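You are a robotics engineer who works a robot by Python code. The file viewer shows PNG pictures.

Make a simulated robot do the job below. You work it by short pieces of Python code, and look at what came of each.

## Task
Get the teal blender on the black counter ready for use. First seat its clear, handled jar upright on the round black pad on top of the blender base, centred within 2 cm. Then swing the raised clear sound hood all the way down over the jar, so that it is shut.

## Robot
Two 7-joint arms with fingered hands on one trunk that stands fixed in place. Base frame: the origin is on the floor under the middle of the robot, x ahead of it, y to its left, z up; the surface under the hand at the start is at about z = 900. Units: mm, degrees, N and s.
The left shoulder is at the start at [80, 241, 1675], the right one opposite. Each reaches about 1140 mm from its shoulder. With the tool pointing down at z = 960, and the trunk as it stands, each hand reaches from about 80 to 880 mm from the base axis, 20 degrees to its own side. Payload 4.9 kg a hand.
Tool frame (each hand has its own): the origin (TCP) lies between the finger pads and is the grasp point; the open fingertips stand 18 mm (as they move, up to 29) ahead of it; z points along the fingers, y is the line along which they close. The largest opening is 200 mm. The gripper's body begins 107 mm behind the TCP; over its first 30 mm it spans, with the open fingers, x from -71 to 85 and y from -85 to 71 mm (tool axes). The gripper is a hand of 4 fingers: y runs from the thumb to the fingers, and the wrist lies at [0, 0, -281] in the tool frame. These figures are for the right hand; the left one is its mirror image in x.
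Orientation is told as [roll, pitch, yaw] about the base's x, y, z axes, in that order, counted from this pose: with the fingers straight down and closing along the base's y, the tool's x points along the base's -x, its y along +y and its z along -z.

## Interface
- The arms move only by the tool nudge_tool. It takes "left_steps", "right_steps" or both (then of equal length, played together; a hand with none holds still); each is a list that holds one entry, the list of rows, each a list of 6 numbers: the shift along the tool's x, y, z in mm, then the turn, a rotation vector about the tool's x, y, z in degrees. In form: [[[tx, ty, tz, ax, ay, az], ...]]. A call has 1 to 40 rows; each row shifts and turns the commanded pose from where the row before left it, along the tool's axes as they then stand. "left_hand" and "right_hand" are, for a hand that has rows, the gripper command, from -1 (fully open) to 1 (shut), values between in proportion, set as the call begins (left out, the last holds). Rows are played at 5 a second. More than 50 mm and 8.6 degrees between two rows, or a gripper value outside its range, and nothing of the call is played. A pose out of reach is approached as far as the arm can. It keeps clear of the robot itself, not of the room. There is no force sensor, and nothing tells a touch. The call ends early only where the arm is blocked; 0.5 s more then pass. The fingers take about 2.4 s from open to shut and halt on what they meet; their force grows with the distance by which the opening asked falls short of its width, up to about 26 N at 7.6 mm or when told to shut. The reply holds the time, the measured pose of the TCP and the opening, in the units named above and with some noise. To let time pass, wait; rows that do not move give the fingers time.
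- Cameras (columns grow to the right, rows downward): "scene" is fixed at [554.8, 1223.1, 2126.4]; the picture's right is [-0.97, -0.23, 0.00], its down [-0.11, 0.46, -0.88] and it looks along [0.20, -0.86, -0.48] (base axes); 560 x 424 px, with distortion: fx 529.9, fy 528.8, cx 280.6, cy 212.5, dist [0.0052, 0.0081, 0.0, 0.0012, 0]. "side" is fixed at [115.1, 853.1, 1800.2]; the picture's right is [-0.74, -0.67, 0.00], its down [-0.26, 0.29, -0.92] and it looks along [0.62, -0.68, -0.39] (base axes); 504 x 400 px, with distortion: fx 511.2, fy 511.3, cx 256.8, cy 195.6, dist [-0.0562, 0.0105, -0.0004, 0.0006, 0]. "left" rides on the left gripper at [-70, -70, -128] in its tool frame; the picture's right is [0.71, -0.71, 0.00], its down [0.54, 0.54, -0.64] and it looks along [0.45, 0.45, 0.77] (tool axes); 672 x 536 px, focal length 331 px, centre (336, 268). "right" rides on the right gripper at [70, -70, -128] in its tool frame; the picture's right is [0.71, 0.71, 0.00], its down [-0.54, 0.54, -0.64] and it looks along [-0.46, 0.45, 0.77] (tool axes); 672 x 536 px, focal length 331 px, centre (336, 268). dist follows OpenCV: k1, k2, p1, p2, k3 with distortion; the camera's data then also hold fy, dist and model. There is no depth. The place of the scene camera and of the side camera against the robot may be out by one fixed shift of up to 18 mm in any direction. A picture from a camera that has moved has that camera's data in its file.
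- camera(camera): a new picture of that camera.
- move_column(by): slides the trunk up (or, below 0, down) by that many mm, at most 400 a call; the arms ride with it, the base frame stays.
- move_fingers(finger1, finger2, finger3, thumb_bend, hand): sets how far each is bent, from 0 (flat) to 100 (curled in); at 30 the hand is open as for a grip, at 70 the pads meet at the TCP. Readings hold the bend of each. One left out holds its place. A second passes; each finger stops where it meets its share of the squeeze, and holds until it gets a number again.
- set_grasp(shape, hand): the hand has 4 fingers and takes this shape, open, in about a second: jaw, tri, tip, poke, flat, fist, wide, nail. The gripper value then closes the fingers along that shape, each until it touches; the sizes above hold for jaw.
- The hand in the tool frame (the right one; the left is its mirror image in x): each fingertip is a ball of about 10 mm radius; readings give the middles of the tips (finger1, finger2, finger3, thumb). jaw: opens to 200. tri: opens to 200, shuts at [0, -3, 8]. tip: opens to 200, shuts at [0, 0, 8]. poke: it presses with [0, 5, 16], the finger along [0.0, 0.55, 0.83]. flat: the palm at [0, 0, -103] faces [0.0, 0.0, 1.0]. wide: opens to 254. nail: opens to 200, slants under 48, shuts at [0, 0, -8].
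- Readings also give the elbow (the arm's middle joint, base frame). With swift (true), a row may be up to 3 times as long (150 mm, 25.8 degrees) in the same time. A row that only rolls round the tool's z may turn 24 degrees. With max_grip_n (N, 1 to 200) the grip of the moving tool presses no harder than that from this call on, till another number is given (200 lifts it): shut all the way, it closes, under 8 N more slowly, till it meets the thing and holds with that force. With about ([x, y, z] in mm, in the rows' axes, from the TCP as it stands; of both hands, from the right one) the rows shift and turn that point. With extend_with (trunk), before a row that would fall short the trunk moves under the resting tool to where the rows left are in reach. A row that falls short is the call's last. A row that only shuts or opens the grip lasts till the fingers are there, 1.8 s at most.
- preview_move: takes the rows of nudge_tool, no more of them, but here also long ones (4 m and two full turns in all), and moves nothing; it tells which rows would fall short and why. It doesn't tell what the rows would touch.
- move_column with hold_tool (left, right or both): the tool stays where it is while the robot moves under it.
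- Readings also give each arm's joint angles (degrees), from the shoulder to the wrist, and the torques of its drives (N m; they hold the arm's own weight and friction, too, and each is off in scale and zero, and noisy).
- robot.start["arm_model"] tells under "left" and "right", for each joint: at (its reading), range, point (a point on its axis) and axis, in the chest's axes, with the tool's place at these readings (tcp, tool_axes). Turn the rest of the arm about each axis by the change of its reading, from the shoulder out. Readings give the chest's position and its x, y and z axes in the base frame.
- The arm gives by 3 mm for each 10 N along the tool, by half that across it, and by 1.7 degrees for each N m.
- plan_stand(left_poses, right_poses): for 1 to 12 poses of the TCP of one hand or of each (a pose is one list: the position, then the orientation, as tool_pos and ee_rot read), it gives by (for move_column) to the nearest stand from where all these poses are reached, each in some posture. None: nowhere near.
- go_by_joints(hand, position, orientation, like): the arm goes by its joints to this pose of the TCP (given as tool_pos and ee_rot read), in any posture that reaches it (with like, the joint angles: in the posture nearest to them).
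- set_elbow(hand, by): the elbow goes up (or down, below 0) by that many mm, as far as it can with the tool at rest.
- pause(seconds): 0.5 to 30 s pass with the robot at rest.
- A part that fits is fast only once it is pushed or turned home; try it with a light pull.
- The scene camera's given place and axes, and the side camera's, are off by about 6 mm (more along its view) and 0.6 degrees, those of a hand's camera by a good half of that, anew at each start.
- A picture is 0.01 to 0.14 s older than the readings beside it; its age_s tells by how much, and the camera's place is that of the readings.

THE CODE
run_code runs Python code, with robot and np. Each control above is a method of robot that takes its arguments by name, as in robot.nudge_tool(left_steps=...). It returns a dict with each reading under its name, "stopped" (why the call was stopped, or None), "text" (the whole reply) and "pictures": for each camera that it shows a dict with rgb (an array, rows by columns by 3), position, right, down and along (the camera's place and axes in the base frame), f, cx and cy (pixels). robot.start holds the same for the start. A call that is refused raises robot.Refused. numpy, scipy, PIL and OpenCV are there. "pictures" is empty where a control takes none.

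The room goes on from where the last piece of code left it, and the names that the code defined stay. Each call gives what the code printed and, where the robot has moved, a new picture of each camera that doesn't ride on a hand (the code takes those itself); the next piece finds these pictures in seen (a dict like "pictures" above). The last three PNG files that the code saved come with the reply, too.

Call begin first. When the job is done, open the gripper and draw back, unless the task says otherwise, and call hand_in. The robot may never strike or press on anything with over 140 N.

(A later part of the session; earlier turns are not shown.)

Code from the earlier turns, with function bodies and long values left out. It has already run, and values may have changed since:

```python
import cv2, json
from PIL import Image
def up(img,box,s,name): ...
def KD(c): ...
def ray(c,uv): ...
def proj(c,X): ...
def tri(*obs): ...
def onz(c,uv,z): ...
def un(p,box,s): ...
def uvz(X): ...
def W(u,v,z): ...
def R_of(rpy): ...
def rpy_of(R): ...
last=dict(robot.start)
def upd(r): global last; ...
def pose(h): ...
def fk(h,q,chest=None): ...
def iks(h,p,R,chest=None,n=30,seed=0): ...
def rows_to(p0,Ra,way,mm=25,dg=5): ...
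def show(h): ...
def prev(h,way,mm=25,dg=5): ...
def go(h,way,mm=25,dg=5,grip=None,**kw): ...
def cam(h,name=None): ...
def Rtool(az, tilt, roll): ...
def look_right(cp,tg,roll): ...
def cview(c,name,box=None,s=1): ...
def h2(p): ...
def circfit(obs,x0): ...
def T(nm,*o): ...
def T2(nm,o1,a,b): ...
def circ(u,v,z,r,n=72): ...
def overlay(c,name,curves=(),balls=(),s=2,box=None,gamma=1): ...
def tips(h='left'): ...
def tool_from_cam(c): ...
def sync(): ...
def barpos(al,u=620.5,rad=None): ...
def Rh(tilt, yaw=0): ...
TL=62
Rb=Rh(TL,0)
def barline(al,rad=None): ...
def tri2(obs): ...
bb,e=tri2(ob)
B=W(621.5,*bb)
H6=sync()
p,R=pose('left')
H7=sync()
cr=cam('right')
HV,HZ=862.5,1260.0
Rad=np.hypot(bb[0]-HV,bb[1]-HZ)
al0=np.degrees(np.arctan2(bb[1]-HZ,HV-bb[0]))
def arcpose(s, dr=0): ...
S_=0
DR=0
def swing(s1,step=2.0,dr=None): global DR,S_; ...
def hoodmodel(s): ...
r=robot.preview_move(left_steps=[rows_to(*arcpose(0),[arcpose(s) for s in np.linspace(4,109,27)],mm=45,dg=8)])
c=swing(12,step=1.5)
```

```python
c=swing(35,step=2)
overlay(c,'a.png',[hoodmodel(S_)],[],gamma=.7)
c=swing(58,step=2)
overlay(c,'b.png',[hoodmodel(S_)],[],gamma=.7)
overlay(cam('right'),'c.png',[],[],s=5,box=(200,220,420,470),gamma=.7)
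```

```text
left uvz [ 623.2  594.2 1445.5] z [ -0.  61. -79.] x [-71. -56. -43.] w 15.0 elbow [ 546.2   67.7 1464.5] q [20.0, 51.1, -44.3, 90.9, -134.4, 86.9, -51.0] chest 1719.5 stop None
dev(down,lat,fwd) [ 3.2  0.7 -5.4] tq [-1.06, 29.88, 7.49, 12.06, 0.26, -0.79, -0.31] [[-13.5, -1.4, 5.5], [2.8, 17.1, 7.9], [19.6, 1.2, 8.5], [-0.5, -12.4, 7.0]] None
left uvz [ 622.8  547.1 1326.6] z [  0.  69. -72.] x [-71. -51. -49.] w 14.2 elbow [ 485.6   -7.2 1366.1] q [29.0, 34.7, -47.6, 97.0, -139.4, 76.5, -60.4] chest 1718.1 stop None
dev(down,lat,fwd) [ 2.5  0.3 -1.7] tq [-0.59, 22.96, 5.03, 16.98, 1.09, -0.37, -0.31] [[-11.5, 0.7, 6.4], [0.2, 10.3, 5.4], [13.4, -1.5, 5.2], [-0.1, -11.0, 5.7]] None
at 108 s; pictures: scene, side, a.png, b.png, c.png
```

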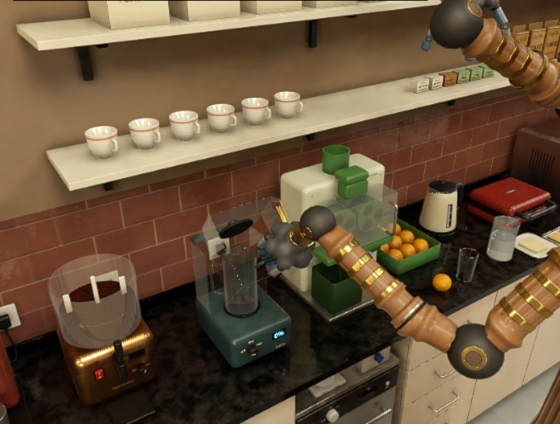

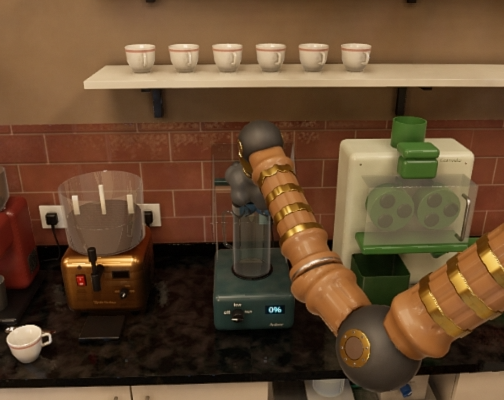

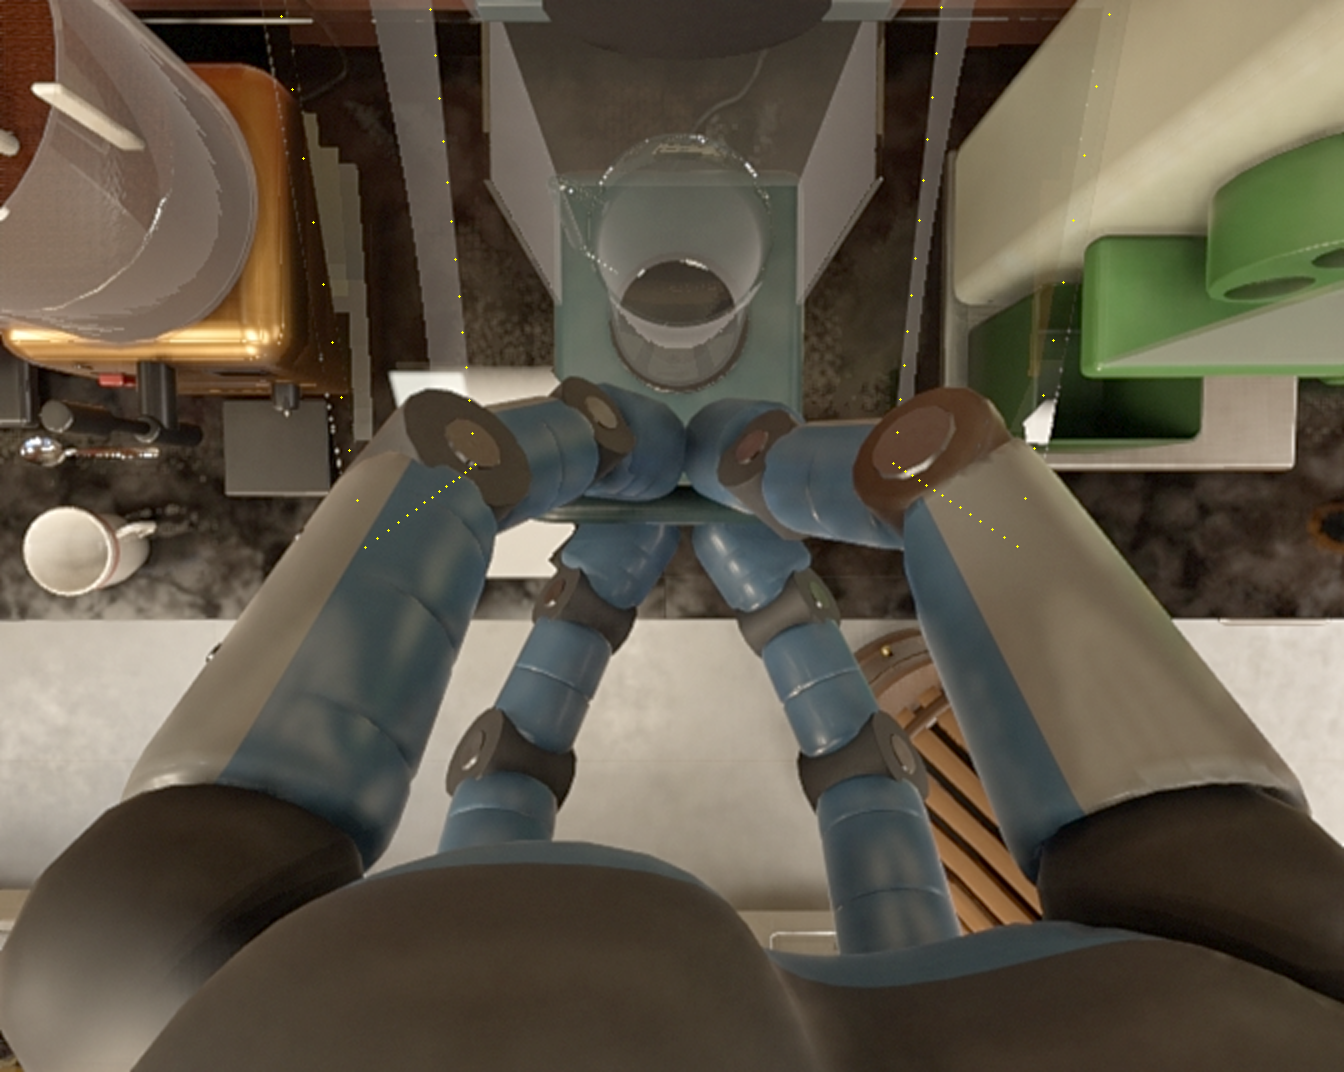

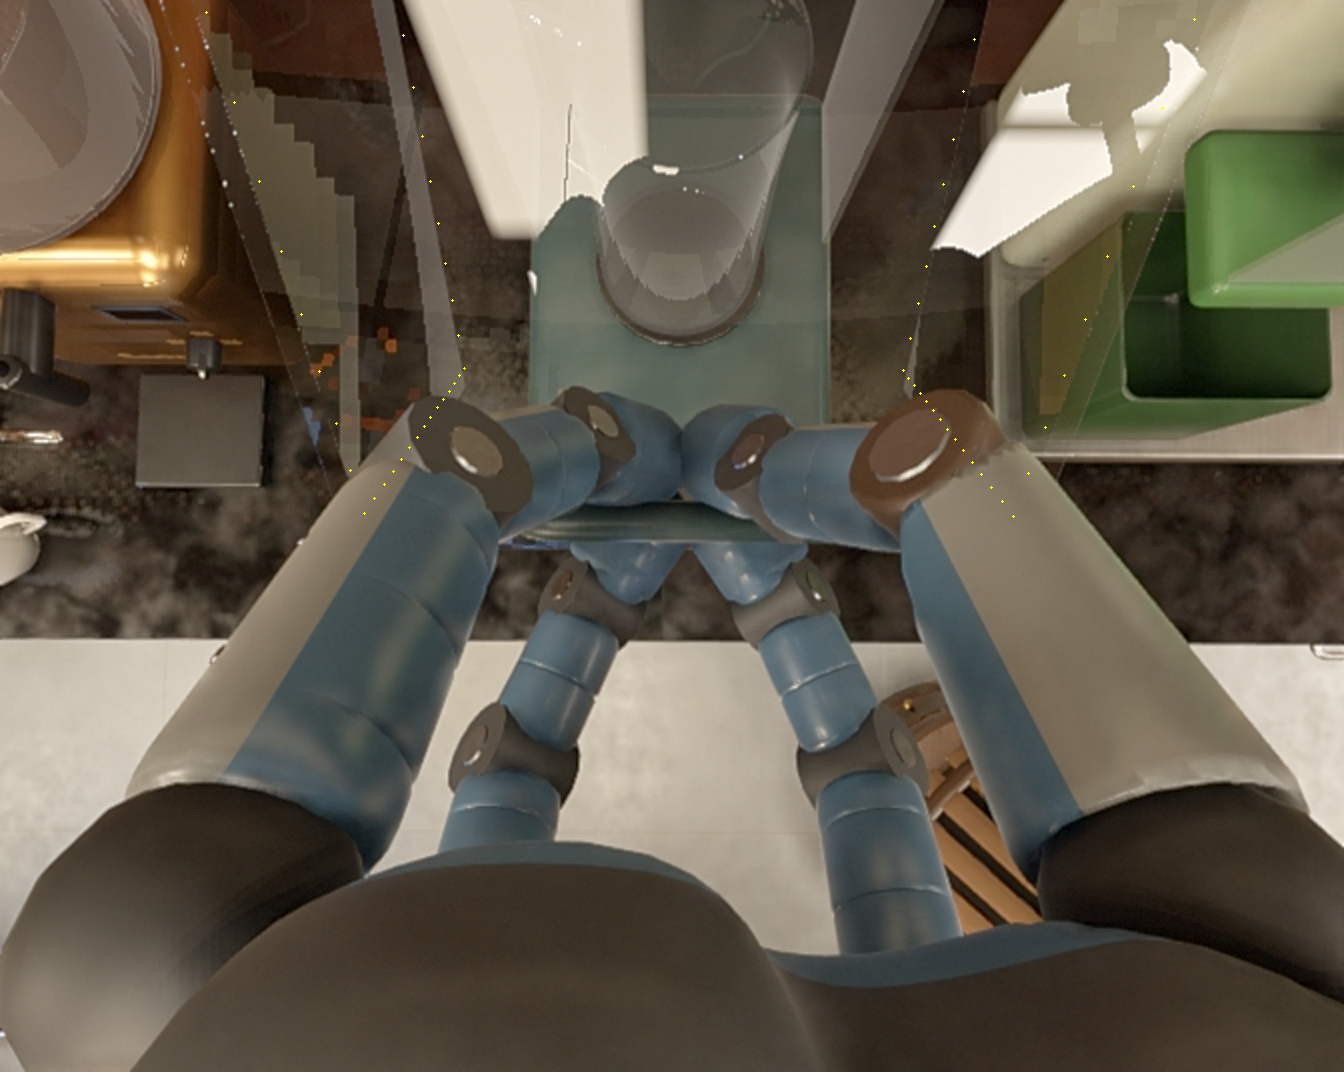

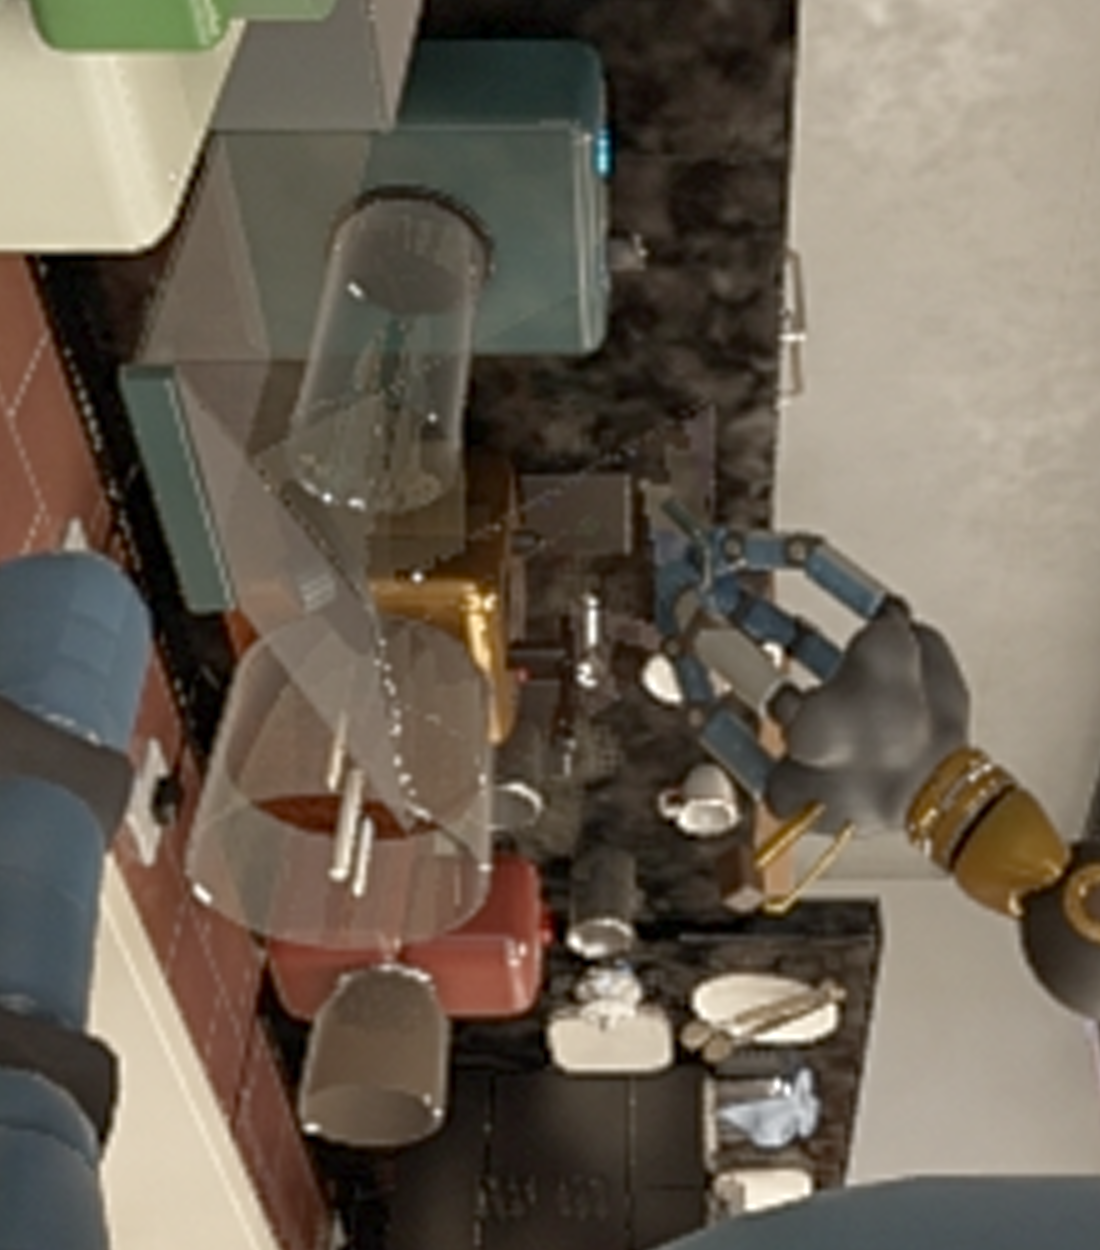

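```python
c=swing(62,step=2,dr=8)
c=swing(78,step=2,dr=8)
overlay(c,'a.png',[hoodmodel(S_)],[],gamma=.7)
cr=cam('right')
overlay(cr,'b.png',[],[],s=6,box=(210,220,400,400),gamma=.7)
```

```text
left uvz [ 622.   541.1 1305.8] z [  1.  71. -71.] x [-71. -49. -50.] w 12.9 elbow [ 466.8  -22.1 1348.9] q [30.9, 31.5, -48.2, 97.6, -140.1, 73.8, -62.8] chest 1718.3 stop None
dev(down,lat,fwd) [-1.5 -0.5  2.2] tq [1.16, 20.59, 5.01, 17.96, 1.24, 1.9, -0.38] [[-12.4, -0.2, 6.1], [0.2, 10.3, 5.4], [13.0, -2.0, 5.6], [-0.1, -12.3, 5.6]] None
left uvz [ 621.5  541.1 1217.4] z [  0.  76. -65.] x [-71. -46. -54.] w 12.6 elbow [ 430.6  -40.1 1322.3] q [33.3, 24.6, -49.5, 90.7, -138.5, 61.3, -73.4] chest 1718.8 stop None
dev(down,lat,fwd) [-2.7 -1.   0.9] tq [3.55, 14.87, 2.89, 13.8, 0.11, 2.49, -0.31] [[-12.4, -0.4, 5.0], [0.1, 10.3, 6.3], [12.7, -1.8, 5.6], [-0.1, -12.3, 5.6]] None
at 111 s; pictures: scene, side, a.png, b.png
```

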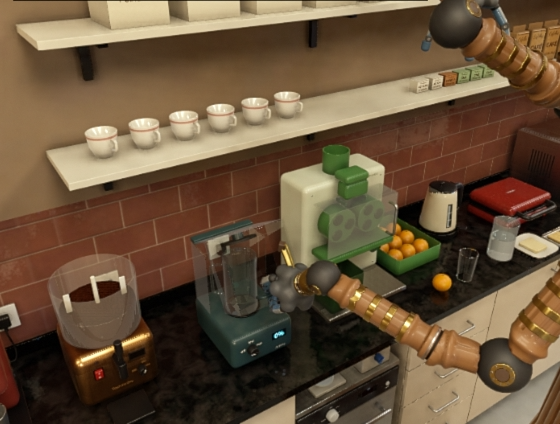

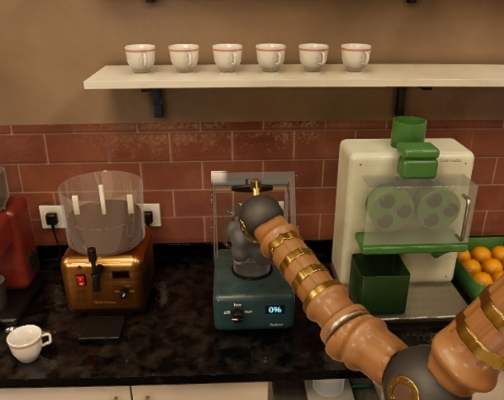

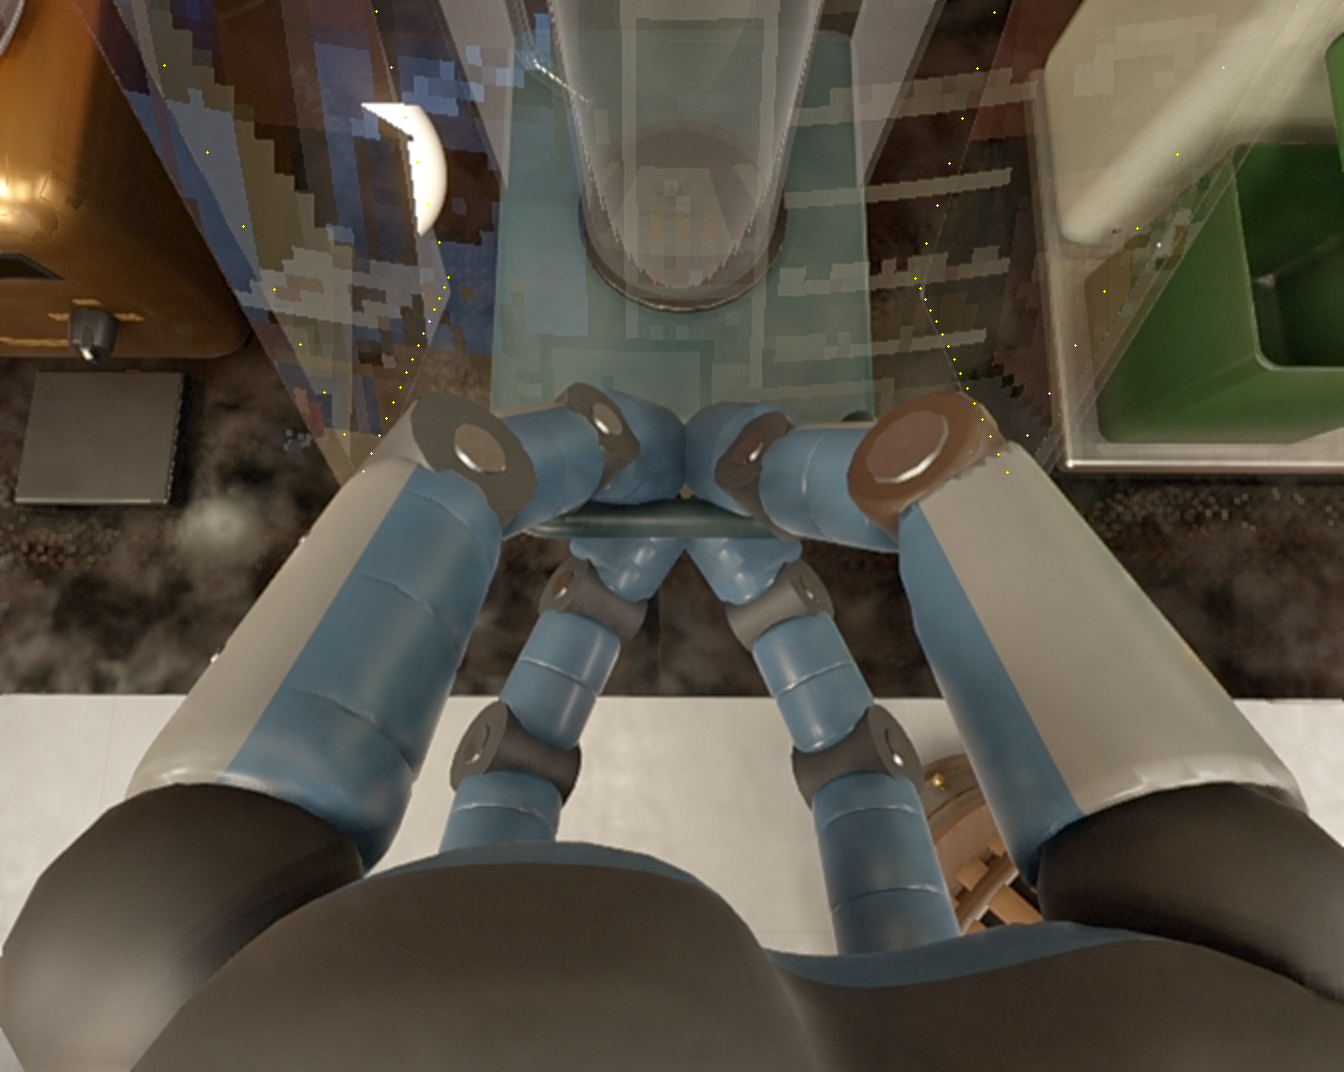

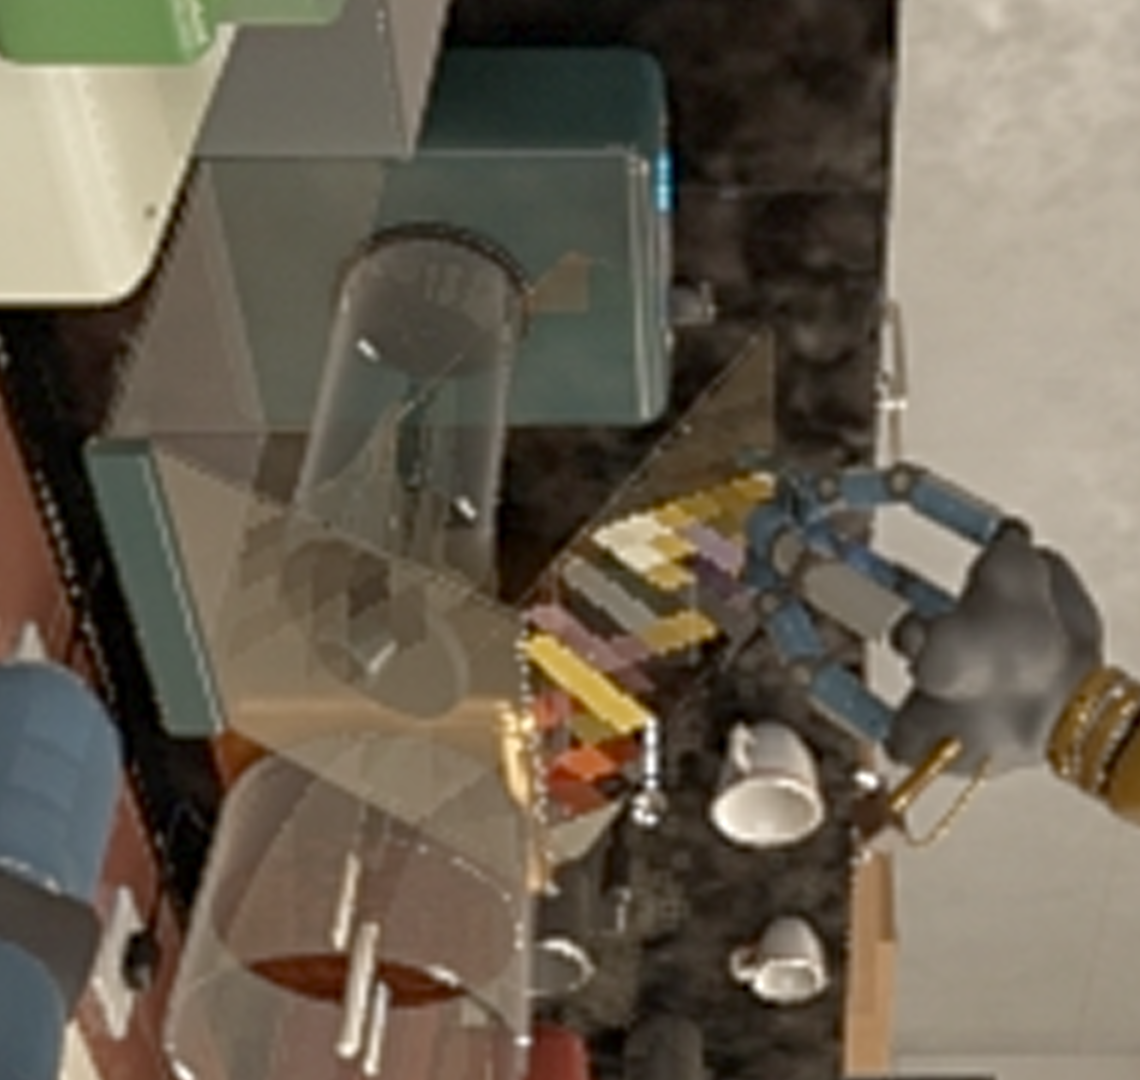

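```python
c=swing(80,step=1,dr=2.5)
for s in [85,90,95]:
    t6=last['left_joint torques'][5]
    dr=DR-float(np.clip((t6+0.8)*1.2,-2.5,2.5))
    c=swing(s,step=1.25,dr=dr);print('dr',DR)
overlay(c,'a.png',[hoodmodel(S_)],[],gamma=.7)
cr=cam('right')
overlay(cr,'b.png',[],[],s=6,box=(210,220,400,400),gamma=.7)
```

```text
left uvz [ 623.7  543.2 1206.9] z [  1.  77. -64.] x [-71. -45. -54.] w 13.0 elbow [ 427.2  -39.5 1323.8] q [32.7, 24.7, -49.6, 89.0, -138.4, 59.5, -74.1] chest 1719.4 stop None
dev(down,lat,fwd) [ 0.8  1.2 -2.8] tq [0.91, 18.91, 3.98, 15.37, 0.38, 0.62, -0.34] [[-11.1, 0.2, 4.7], [0.3, 10.7, 4.6], [12.2, -0.5, 5.8], [0.2, -11.1, 5.4]] None
left uvz [ 622.7  550.2 1181.6] z [  0.  78. -63.] x [-71. -44. -55.] w 13.1 elbow [ 421.3  -37.6 1321.1] q [32.1, 24.1, -49.6, 85.0, -136.5, 55.0, -77.3] chest 1719.5 stop None
dev(down,lat,fwd) [ 0.1  0.2 -4.3] tq [0.23, 19.08, 3.24, 16.22, 0.62, -0.27, -0.29] [[-11.0, 1.8, 4.5], [0.7, 9.6, 5.2], [12.5, -0.1, 3.8], [0.6, -9.7, 6.6]] None
dr 0.796
left uvz [ 623.   558.3 1153.6] z [ -0.  79. -61.] x [-71. -43. -56.] w 13.1 elbow [ 419.3  -31.5 1323.1] q [30.9, 24.0, -49.7, 80.4, -134.0, 49.9, -80.8] chest 1719.5 stop None
dev(down,lat,fwd) [ 2.   0.5 -3.9] tq [0.28, 19.6, 3.63, 17.16, 0.59, -0.52, -0.24] [[-10.4, 1.0, 3.2], [-0.8, 8.7, 3.6], [11.3, -1.6, 4.4], [-0.6, -9.4, 5.4]] None
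dr 0.16000000000000003
left uvz [ 623.9  571.1 1128.4] z [ -0.  81. -59.] x [-71. -42. -57.] w 0.1 elbow [ 424.2  -20.2 1324.2] q [28.7, 25.1, -49.6, 74.5, -130.4, 44.5, -84.4] chest 1718.3 stop None
dev(down,lat,fwd) [ 0.8  1.4 -2.6] tq [-1.53, 22.71, 3.95, 19.01, 1.2, -1.35, -0.21] [[-13.1, -0.1, 7.4], [-0.7, 13.6, 10.3], [10.1, 0.2, 9.0], [0.3, -11.3, 8.9]] None
dr -0.176
at 116 s; pictures: scene, side, a.png, b.png
```

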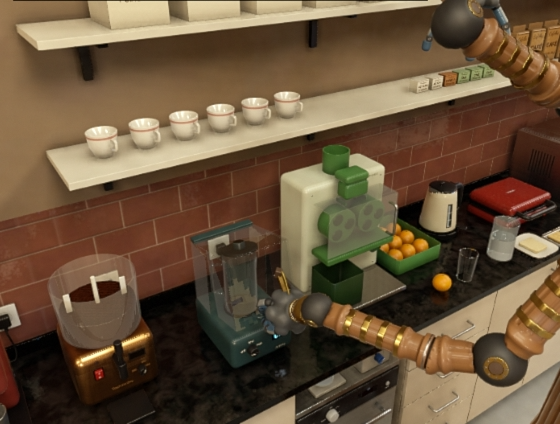

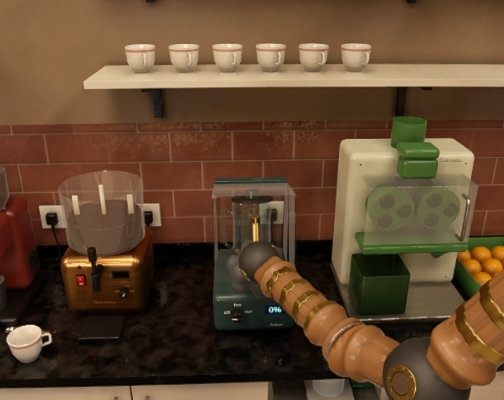

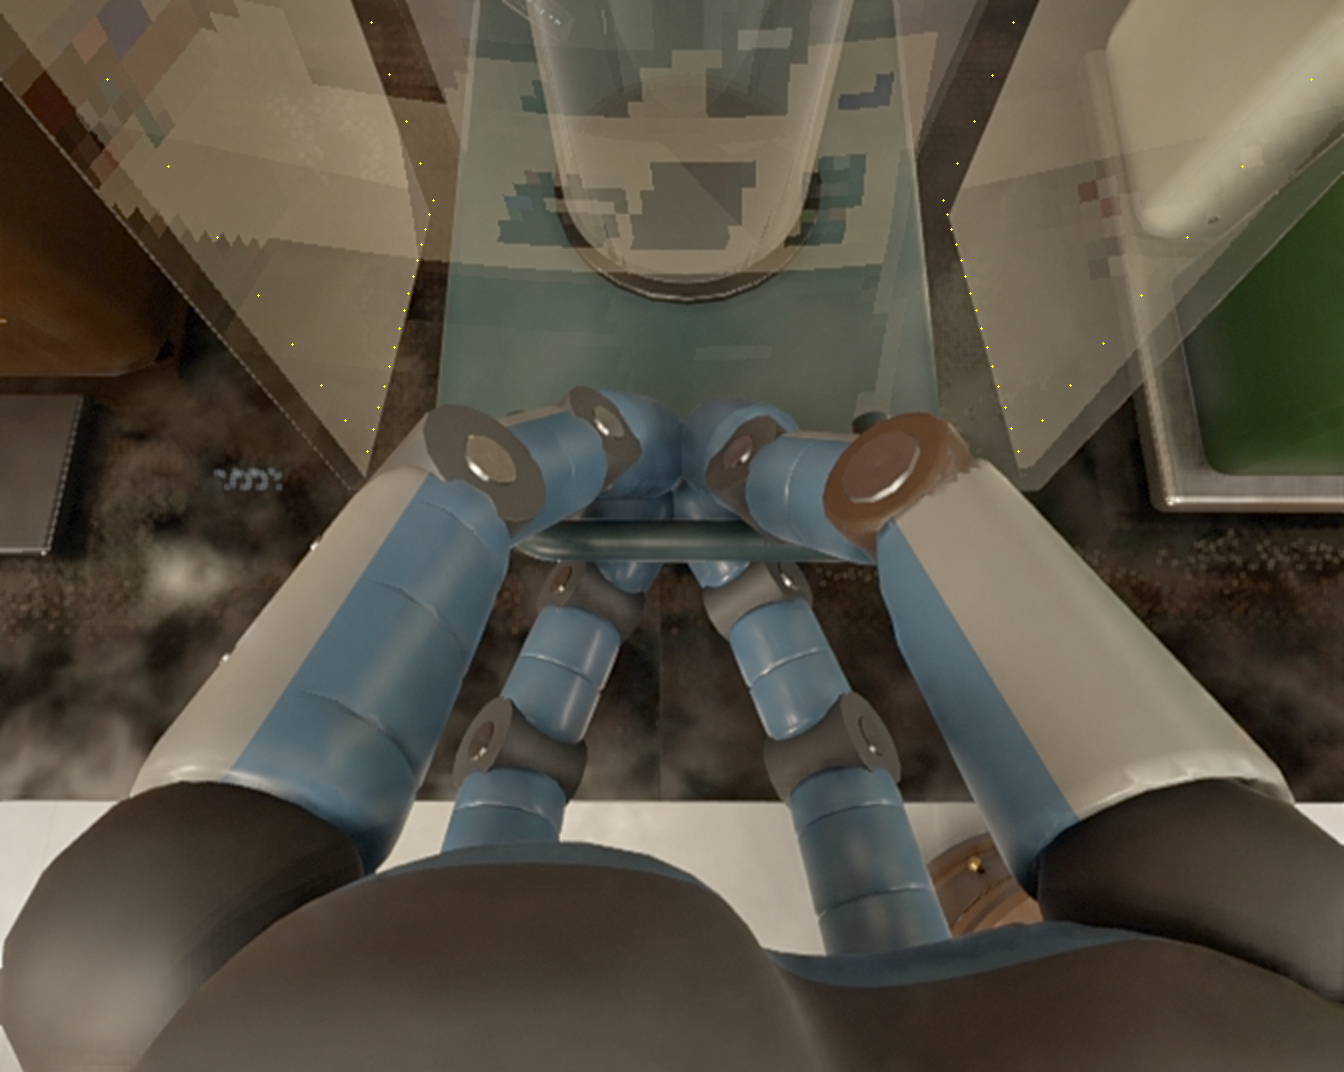

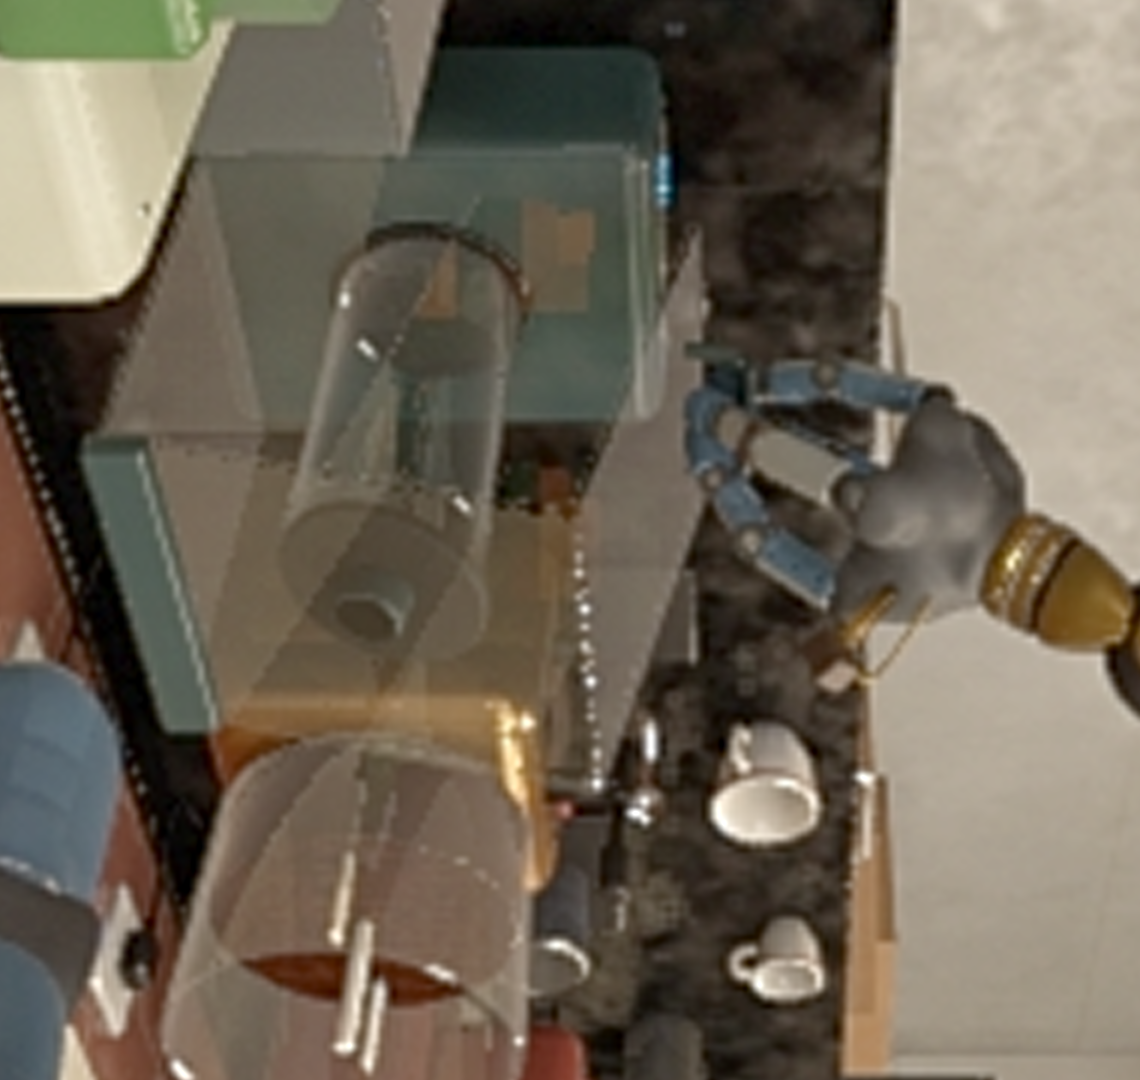

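```python
for s in [99,103,106]:
    t6=last['left_joint torques'][5]
    dr=DR-float(np.clip((t6+0.8)*1.0,-1.5,1.5))
    c=swing(s,step=1.0,dr=dr);print('dr',DR)
    if last['left_joint torques'][5]>1.5: break
overlay(c,'a.png',[hoodmodel(S_)],[],gamma=.7)
cr=cam('right')
overlay(cr,'b.png',[],[],s=6,box=(210,220,400,400),gamma=.7)
```

```text
left uvz [ 621.6  581.1 1107.8] z [ -0.  82. -57.] x [-71. -41. -58.] w 0.1 elbow [ 424.2  -15.9 1327.1] q [26.7, 26.0, -49.6, 69.7, -126.5, 40.4, -88.0] chest 1718.3 stop None
dev(down,lat,fwd) [ 1.  -0.9 -1.9] tq [-0.26, 24.82, 4.49, 19.85, 1.11, -1.5, -0.23] [[-9.9, -0.5, 9.4], [-2.4, 12.5, 10.2], [7.3, 2.2, 11.5], [-0.5, -9.3, 9.3]] None
dr 0.37400000000000005
left uvz [ 624.1  592.6 1088.7] z [  0.  83. -56.] x [-70. -40. -59.] w 0.1 elbow [ 430.6   -1.3 1337.3] q [24.4, 27.4, -49.5, 64.5, -122.3, 36.5, -91.7] chest 1718.3 stop None
dev(down,lat,fwd) [ 0.3  1.6 -1.4] tq [-0.82, 26.16, 5.2, 18.36, 1.09, -1.54, -0.18] [[-11.2, -0.4, 9.4], [-2.4, 12.5, 10.2], [7.3, 2.2, 11.5], [0.3, -9.8, 9.0]] None
dr 1.074
left uvz [ 622.7  600.7 1073.7] z [ -0.  84. -55.] x [-71. -39. -59.] w 0.1 elbow [ 431.7    8.8 1340.1] q [21.9, 28.7, -49.0, 59.5, -116.3, 32.9, -96.8] chest 1718.4 stop None
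dev(down,lat,fwd) [ 1.5  0.2 -1.6] tq [-0.96, 26.67, 4.46, 18.58, 1.16, -1.33, -0.26] [[-11.2, -0.4, 9.4], [-1.9, 10.9, 10.8], [7.3, 2.2, 11.5], [0.3, -9.8, 9.0]] None
dr 1.814
at 119 s; pictures: scene, side, a.png, b.png
```

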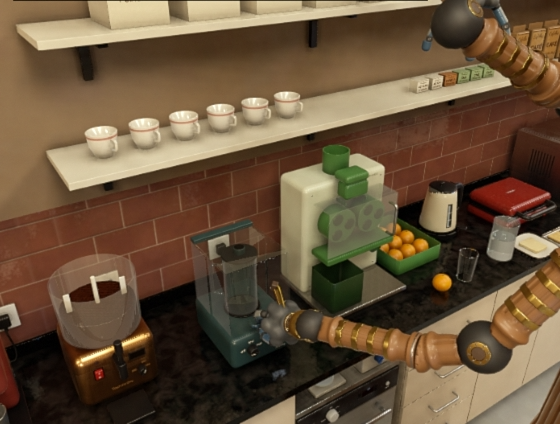

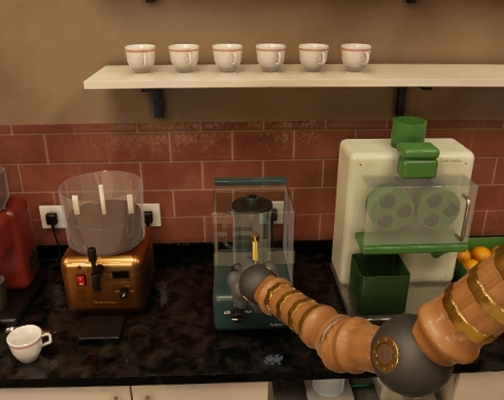

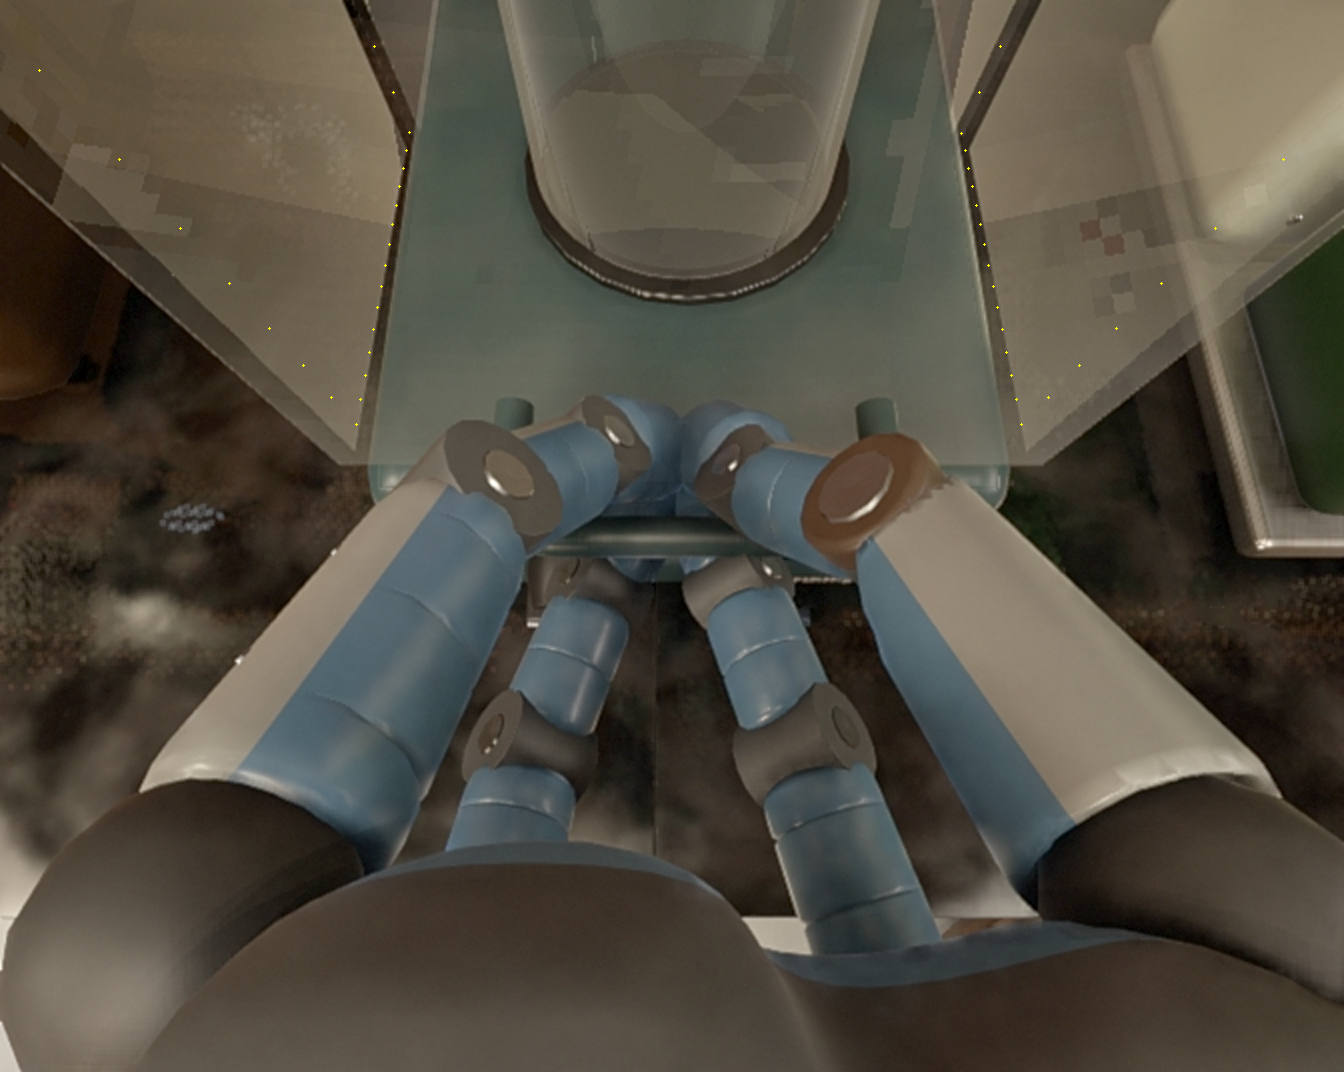

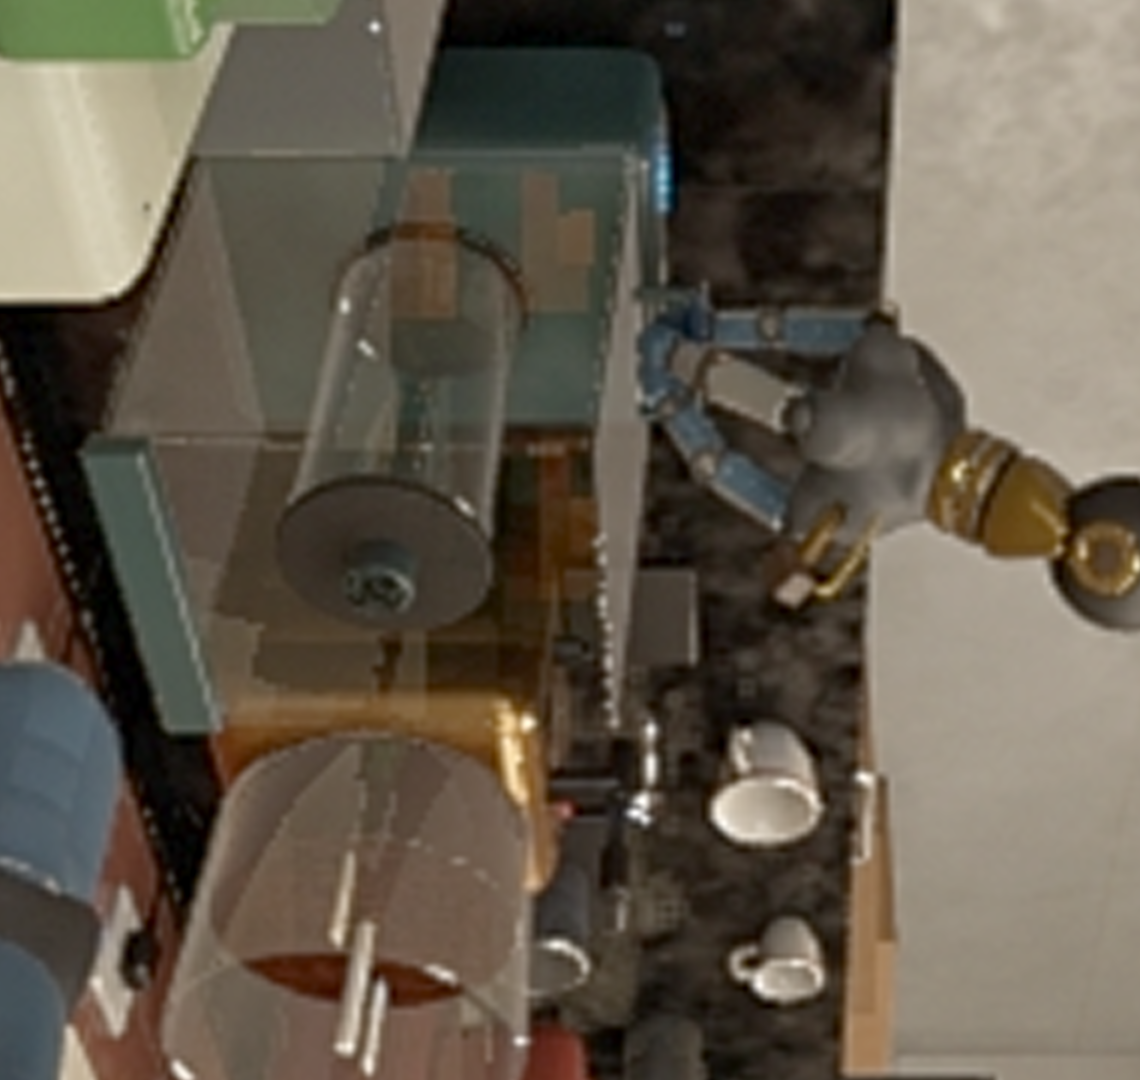

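```python
base_t=np.array(last['left_joint torques'])
ims=[]
for s in [107.5,108.5,109.5,110.3,111.1,111.9]:
    c=swing(s,step=0.75)
    ims.append(cv2.resize((255*(c['rgb'][0:260,130:290]/255.)**.7).astype(np.uint8),None,fx=2,fy=2,interpolation=cv2.INTER_CUBIC))
    t=np.array(last['left_joint torques'])
    if abs(t[5]-base_t[5])>1.0 or abs(t[1]-base_t[1])>5 or abs(t[3]-base_t[3])>4: print('contact');break
Image.fromarray(np.hstack(ims)).save('c.png')
overlay(c,'a.png',[],[],gamma=.7)
cr=cam('right')
overlay(cr,'b.png',[],[],s=6,box=(210,220,400,400),gamma=.7)
```

```text
left uvz [ 623.5  605.2 1068.2] z [  0.  84. -54.] x [-70. -39. -60.] w 0.1 elbow [ 436.8   15.1 1342.3] q [20.7, 29.3, -48.8, 57.5, -114.3, 31.4, -99.0] chest 1718.3 stop None
dev(down,lat,fwd) [ 0.8  1.  -2.7] tq [-1.74, 27.45, 4.64, 18.36, 1.2, -1.18, -0.24] [[-10.2, 0.4, 9.5], [-1.8, 10.9, 11.1], [7.3, 2.2, 11.5], [0.5, -8.7, 9.5]] None
left uvz [ 623.   607.5 1063.5] z [ -0.  85. -53.] x [-71. -38. -60.] w 0.1 elbow [ 435.6   15.9 1345.5] q [19.7, 29.8, -48.4, 55.4, -111.3, 30.5, -101.5] chest 1718.8 stop None
dev(down,lat,fwd) [ 1.6  0.5 -3.5] tq [-1.94, 26.21, 3.8, 16.93, 0.99, -0.97, -0.32] [[-10.2, 0.4, 9.5], [-2.0, 11.1, 11.5], [7.3, 2.2, 11.5], [0.5, -8.7, 9.5]] None
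left uvz [ 623.3  608.7 1063.4] z [ -0.  85. -53.] x [-71. -38. -60.] w 0.1 elbow [ 438.8   24.3 1351.2] q [19.0, 30.3, -48.1, 54.2, -109.7, 30.1, -103.0] chest 1718.7 stop None
dev(down,lat,fwd) [-0.8  0.8 -7.6] tq [-3.02, 23.67, 2.02, 13.48, 0.35, -0.76, -0.32] [[-10.2, 0.4, 9.5], [-2.0, 11.1, 11.5], [7.3, 2.2, 11.5], [0.5, -8.7, 9.5]] None
contact
at 123 s; pictures: scene, side, c.png, a.png, b.png
```

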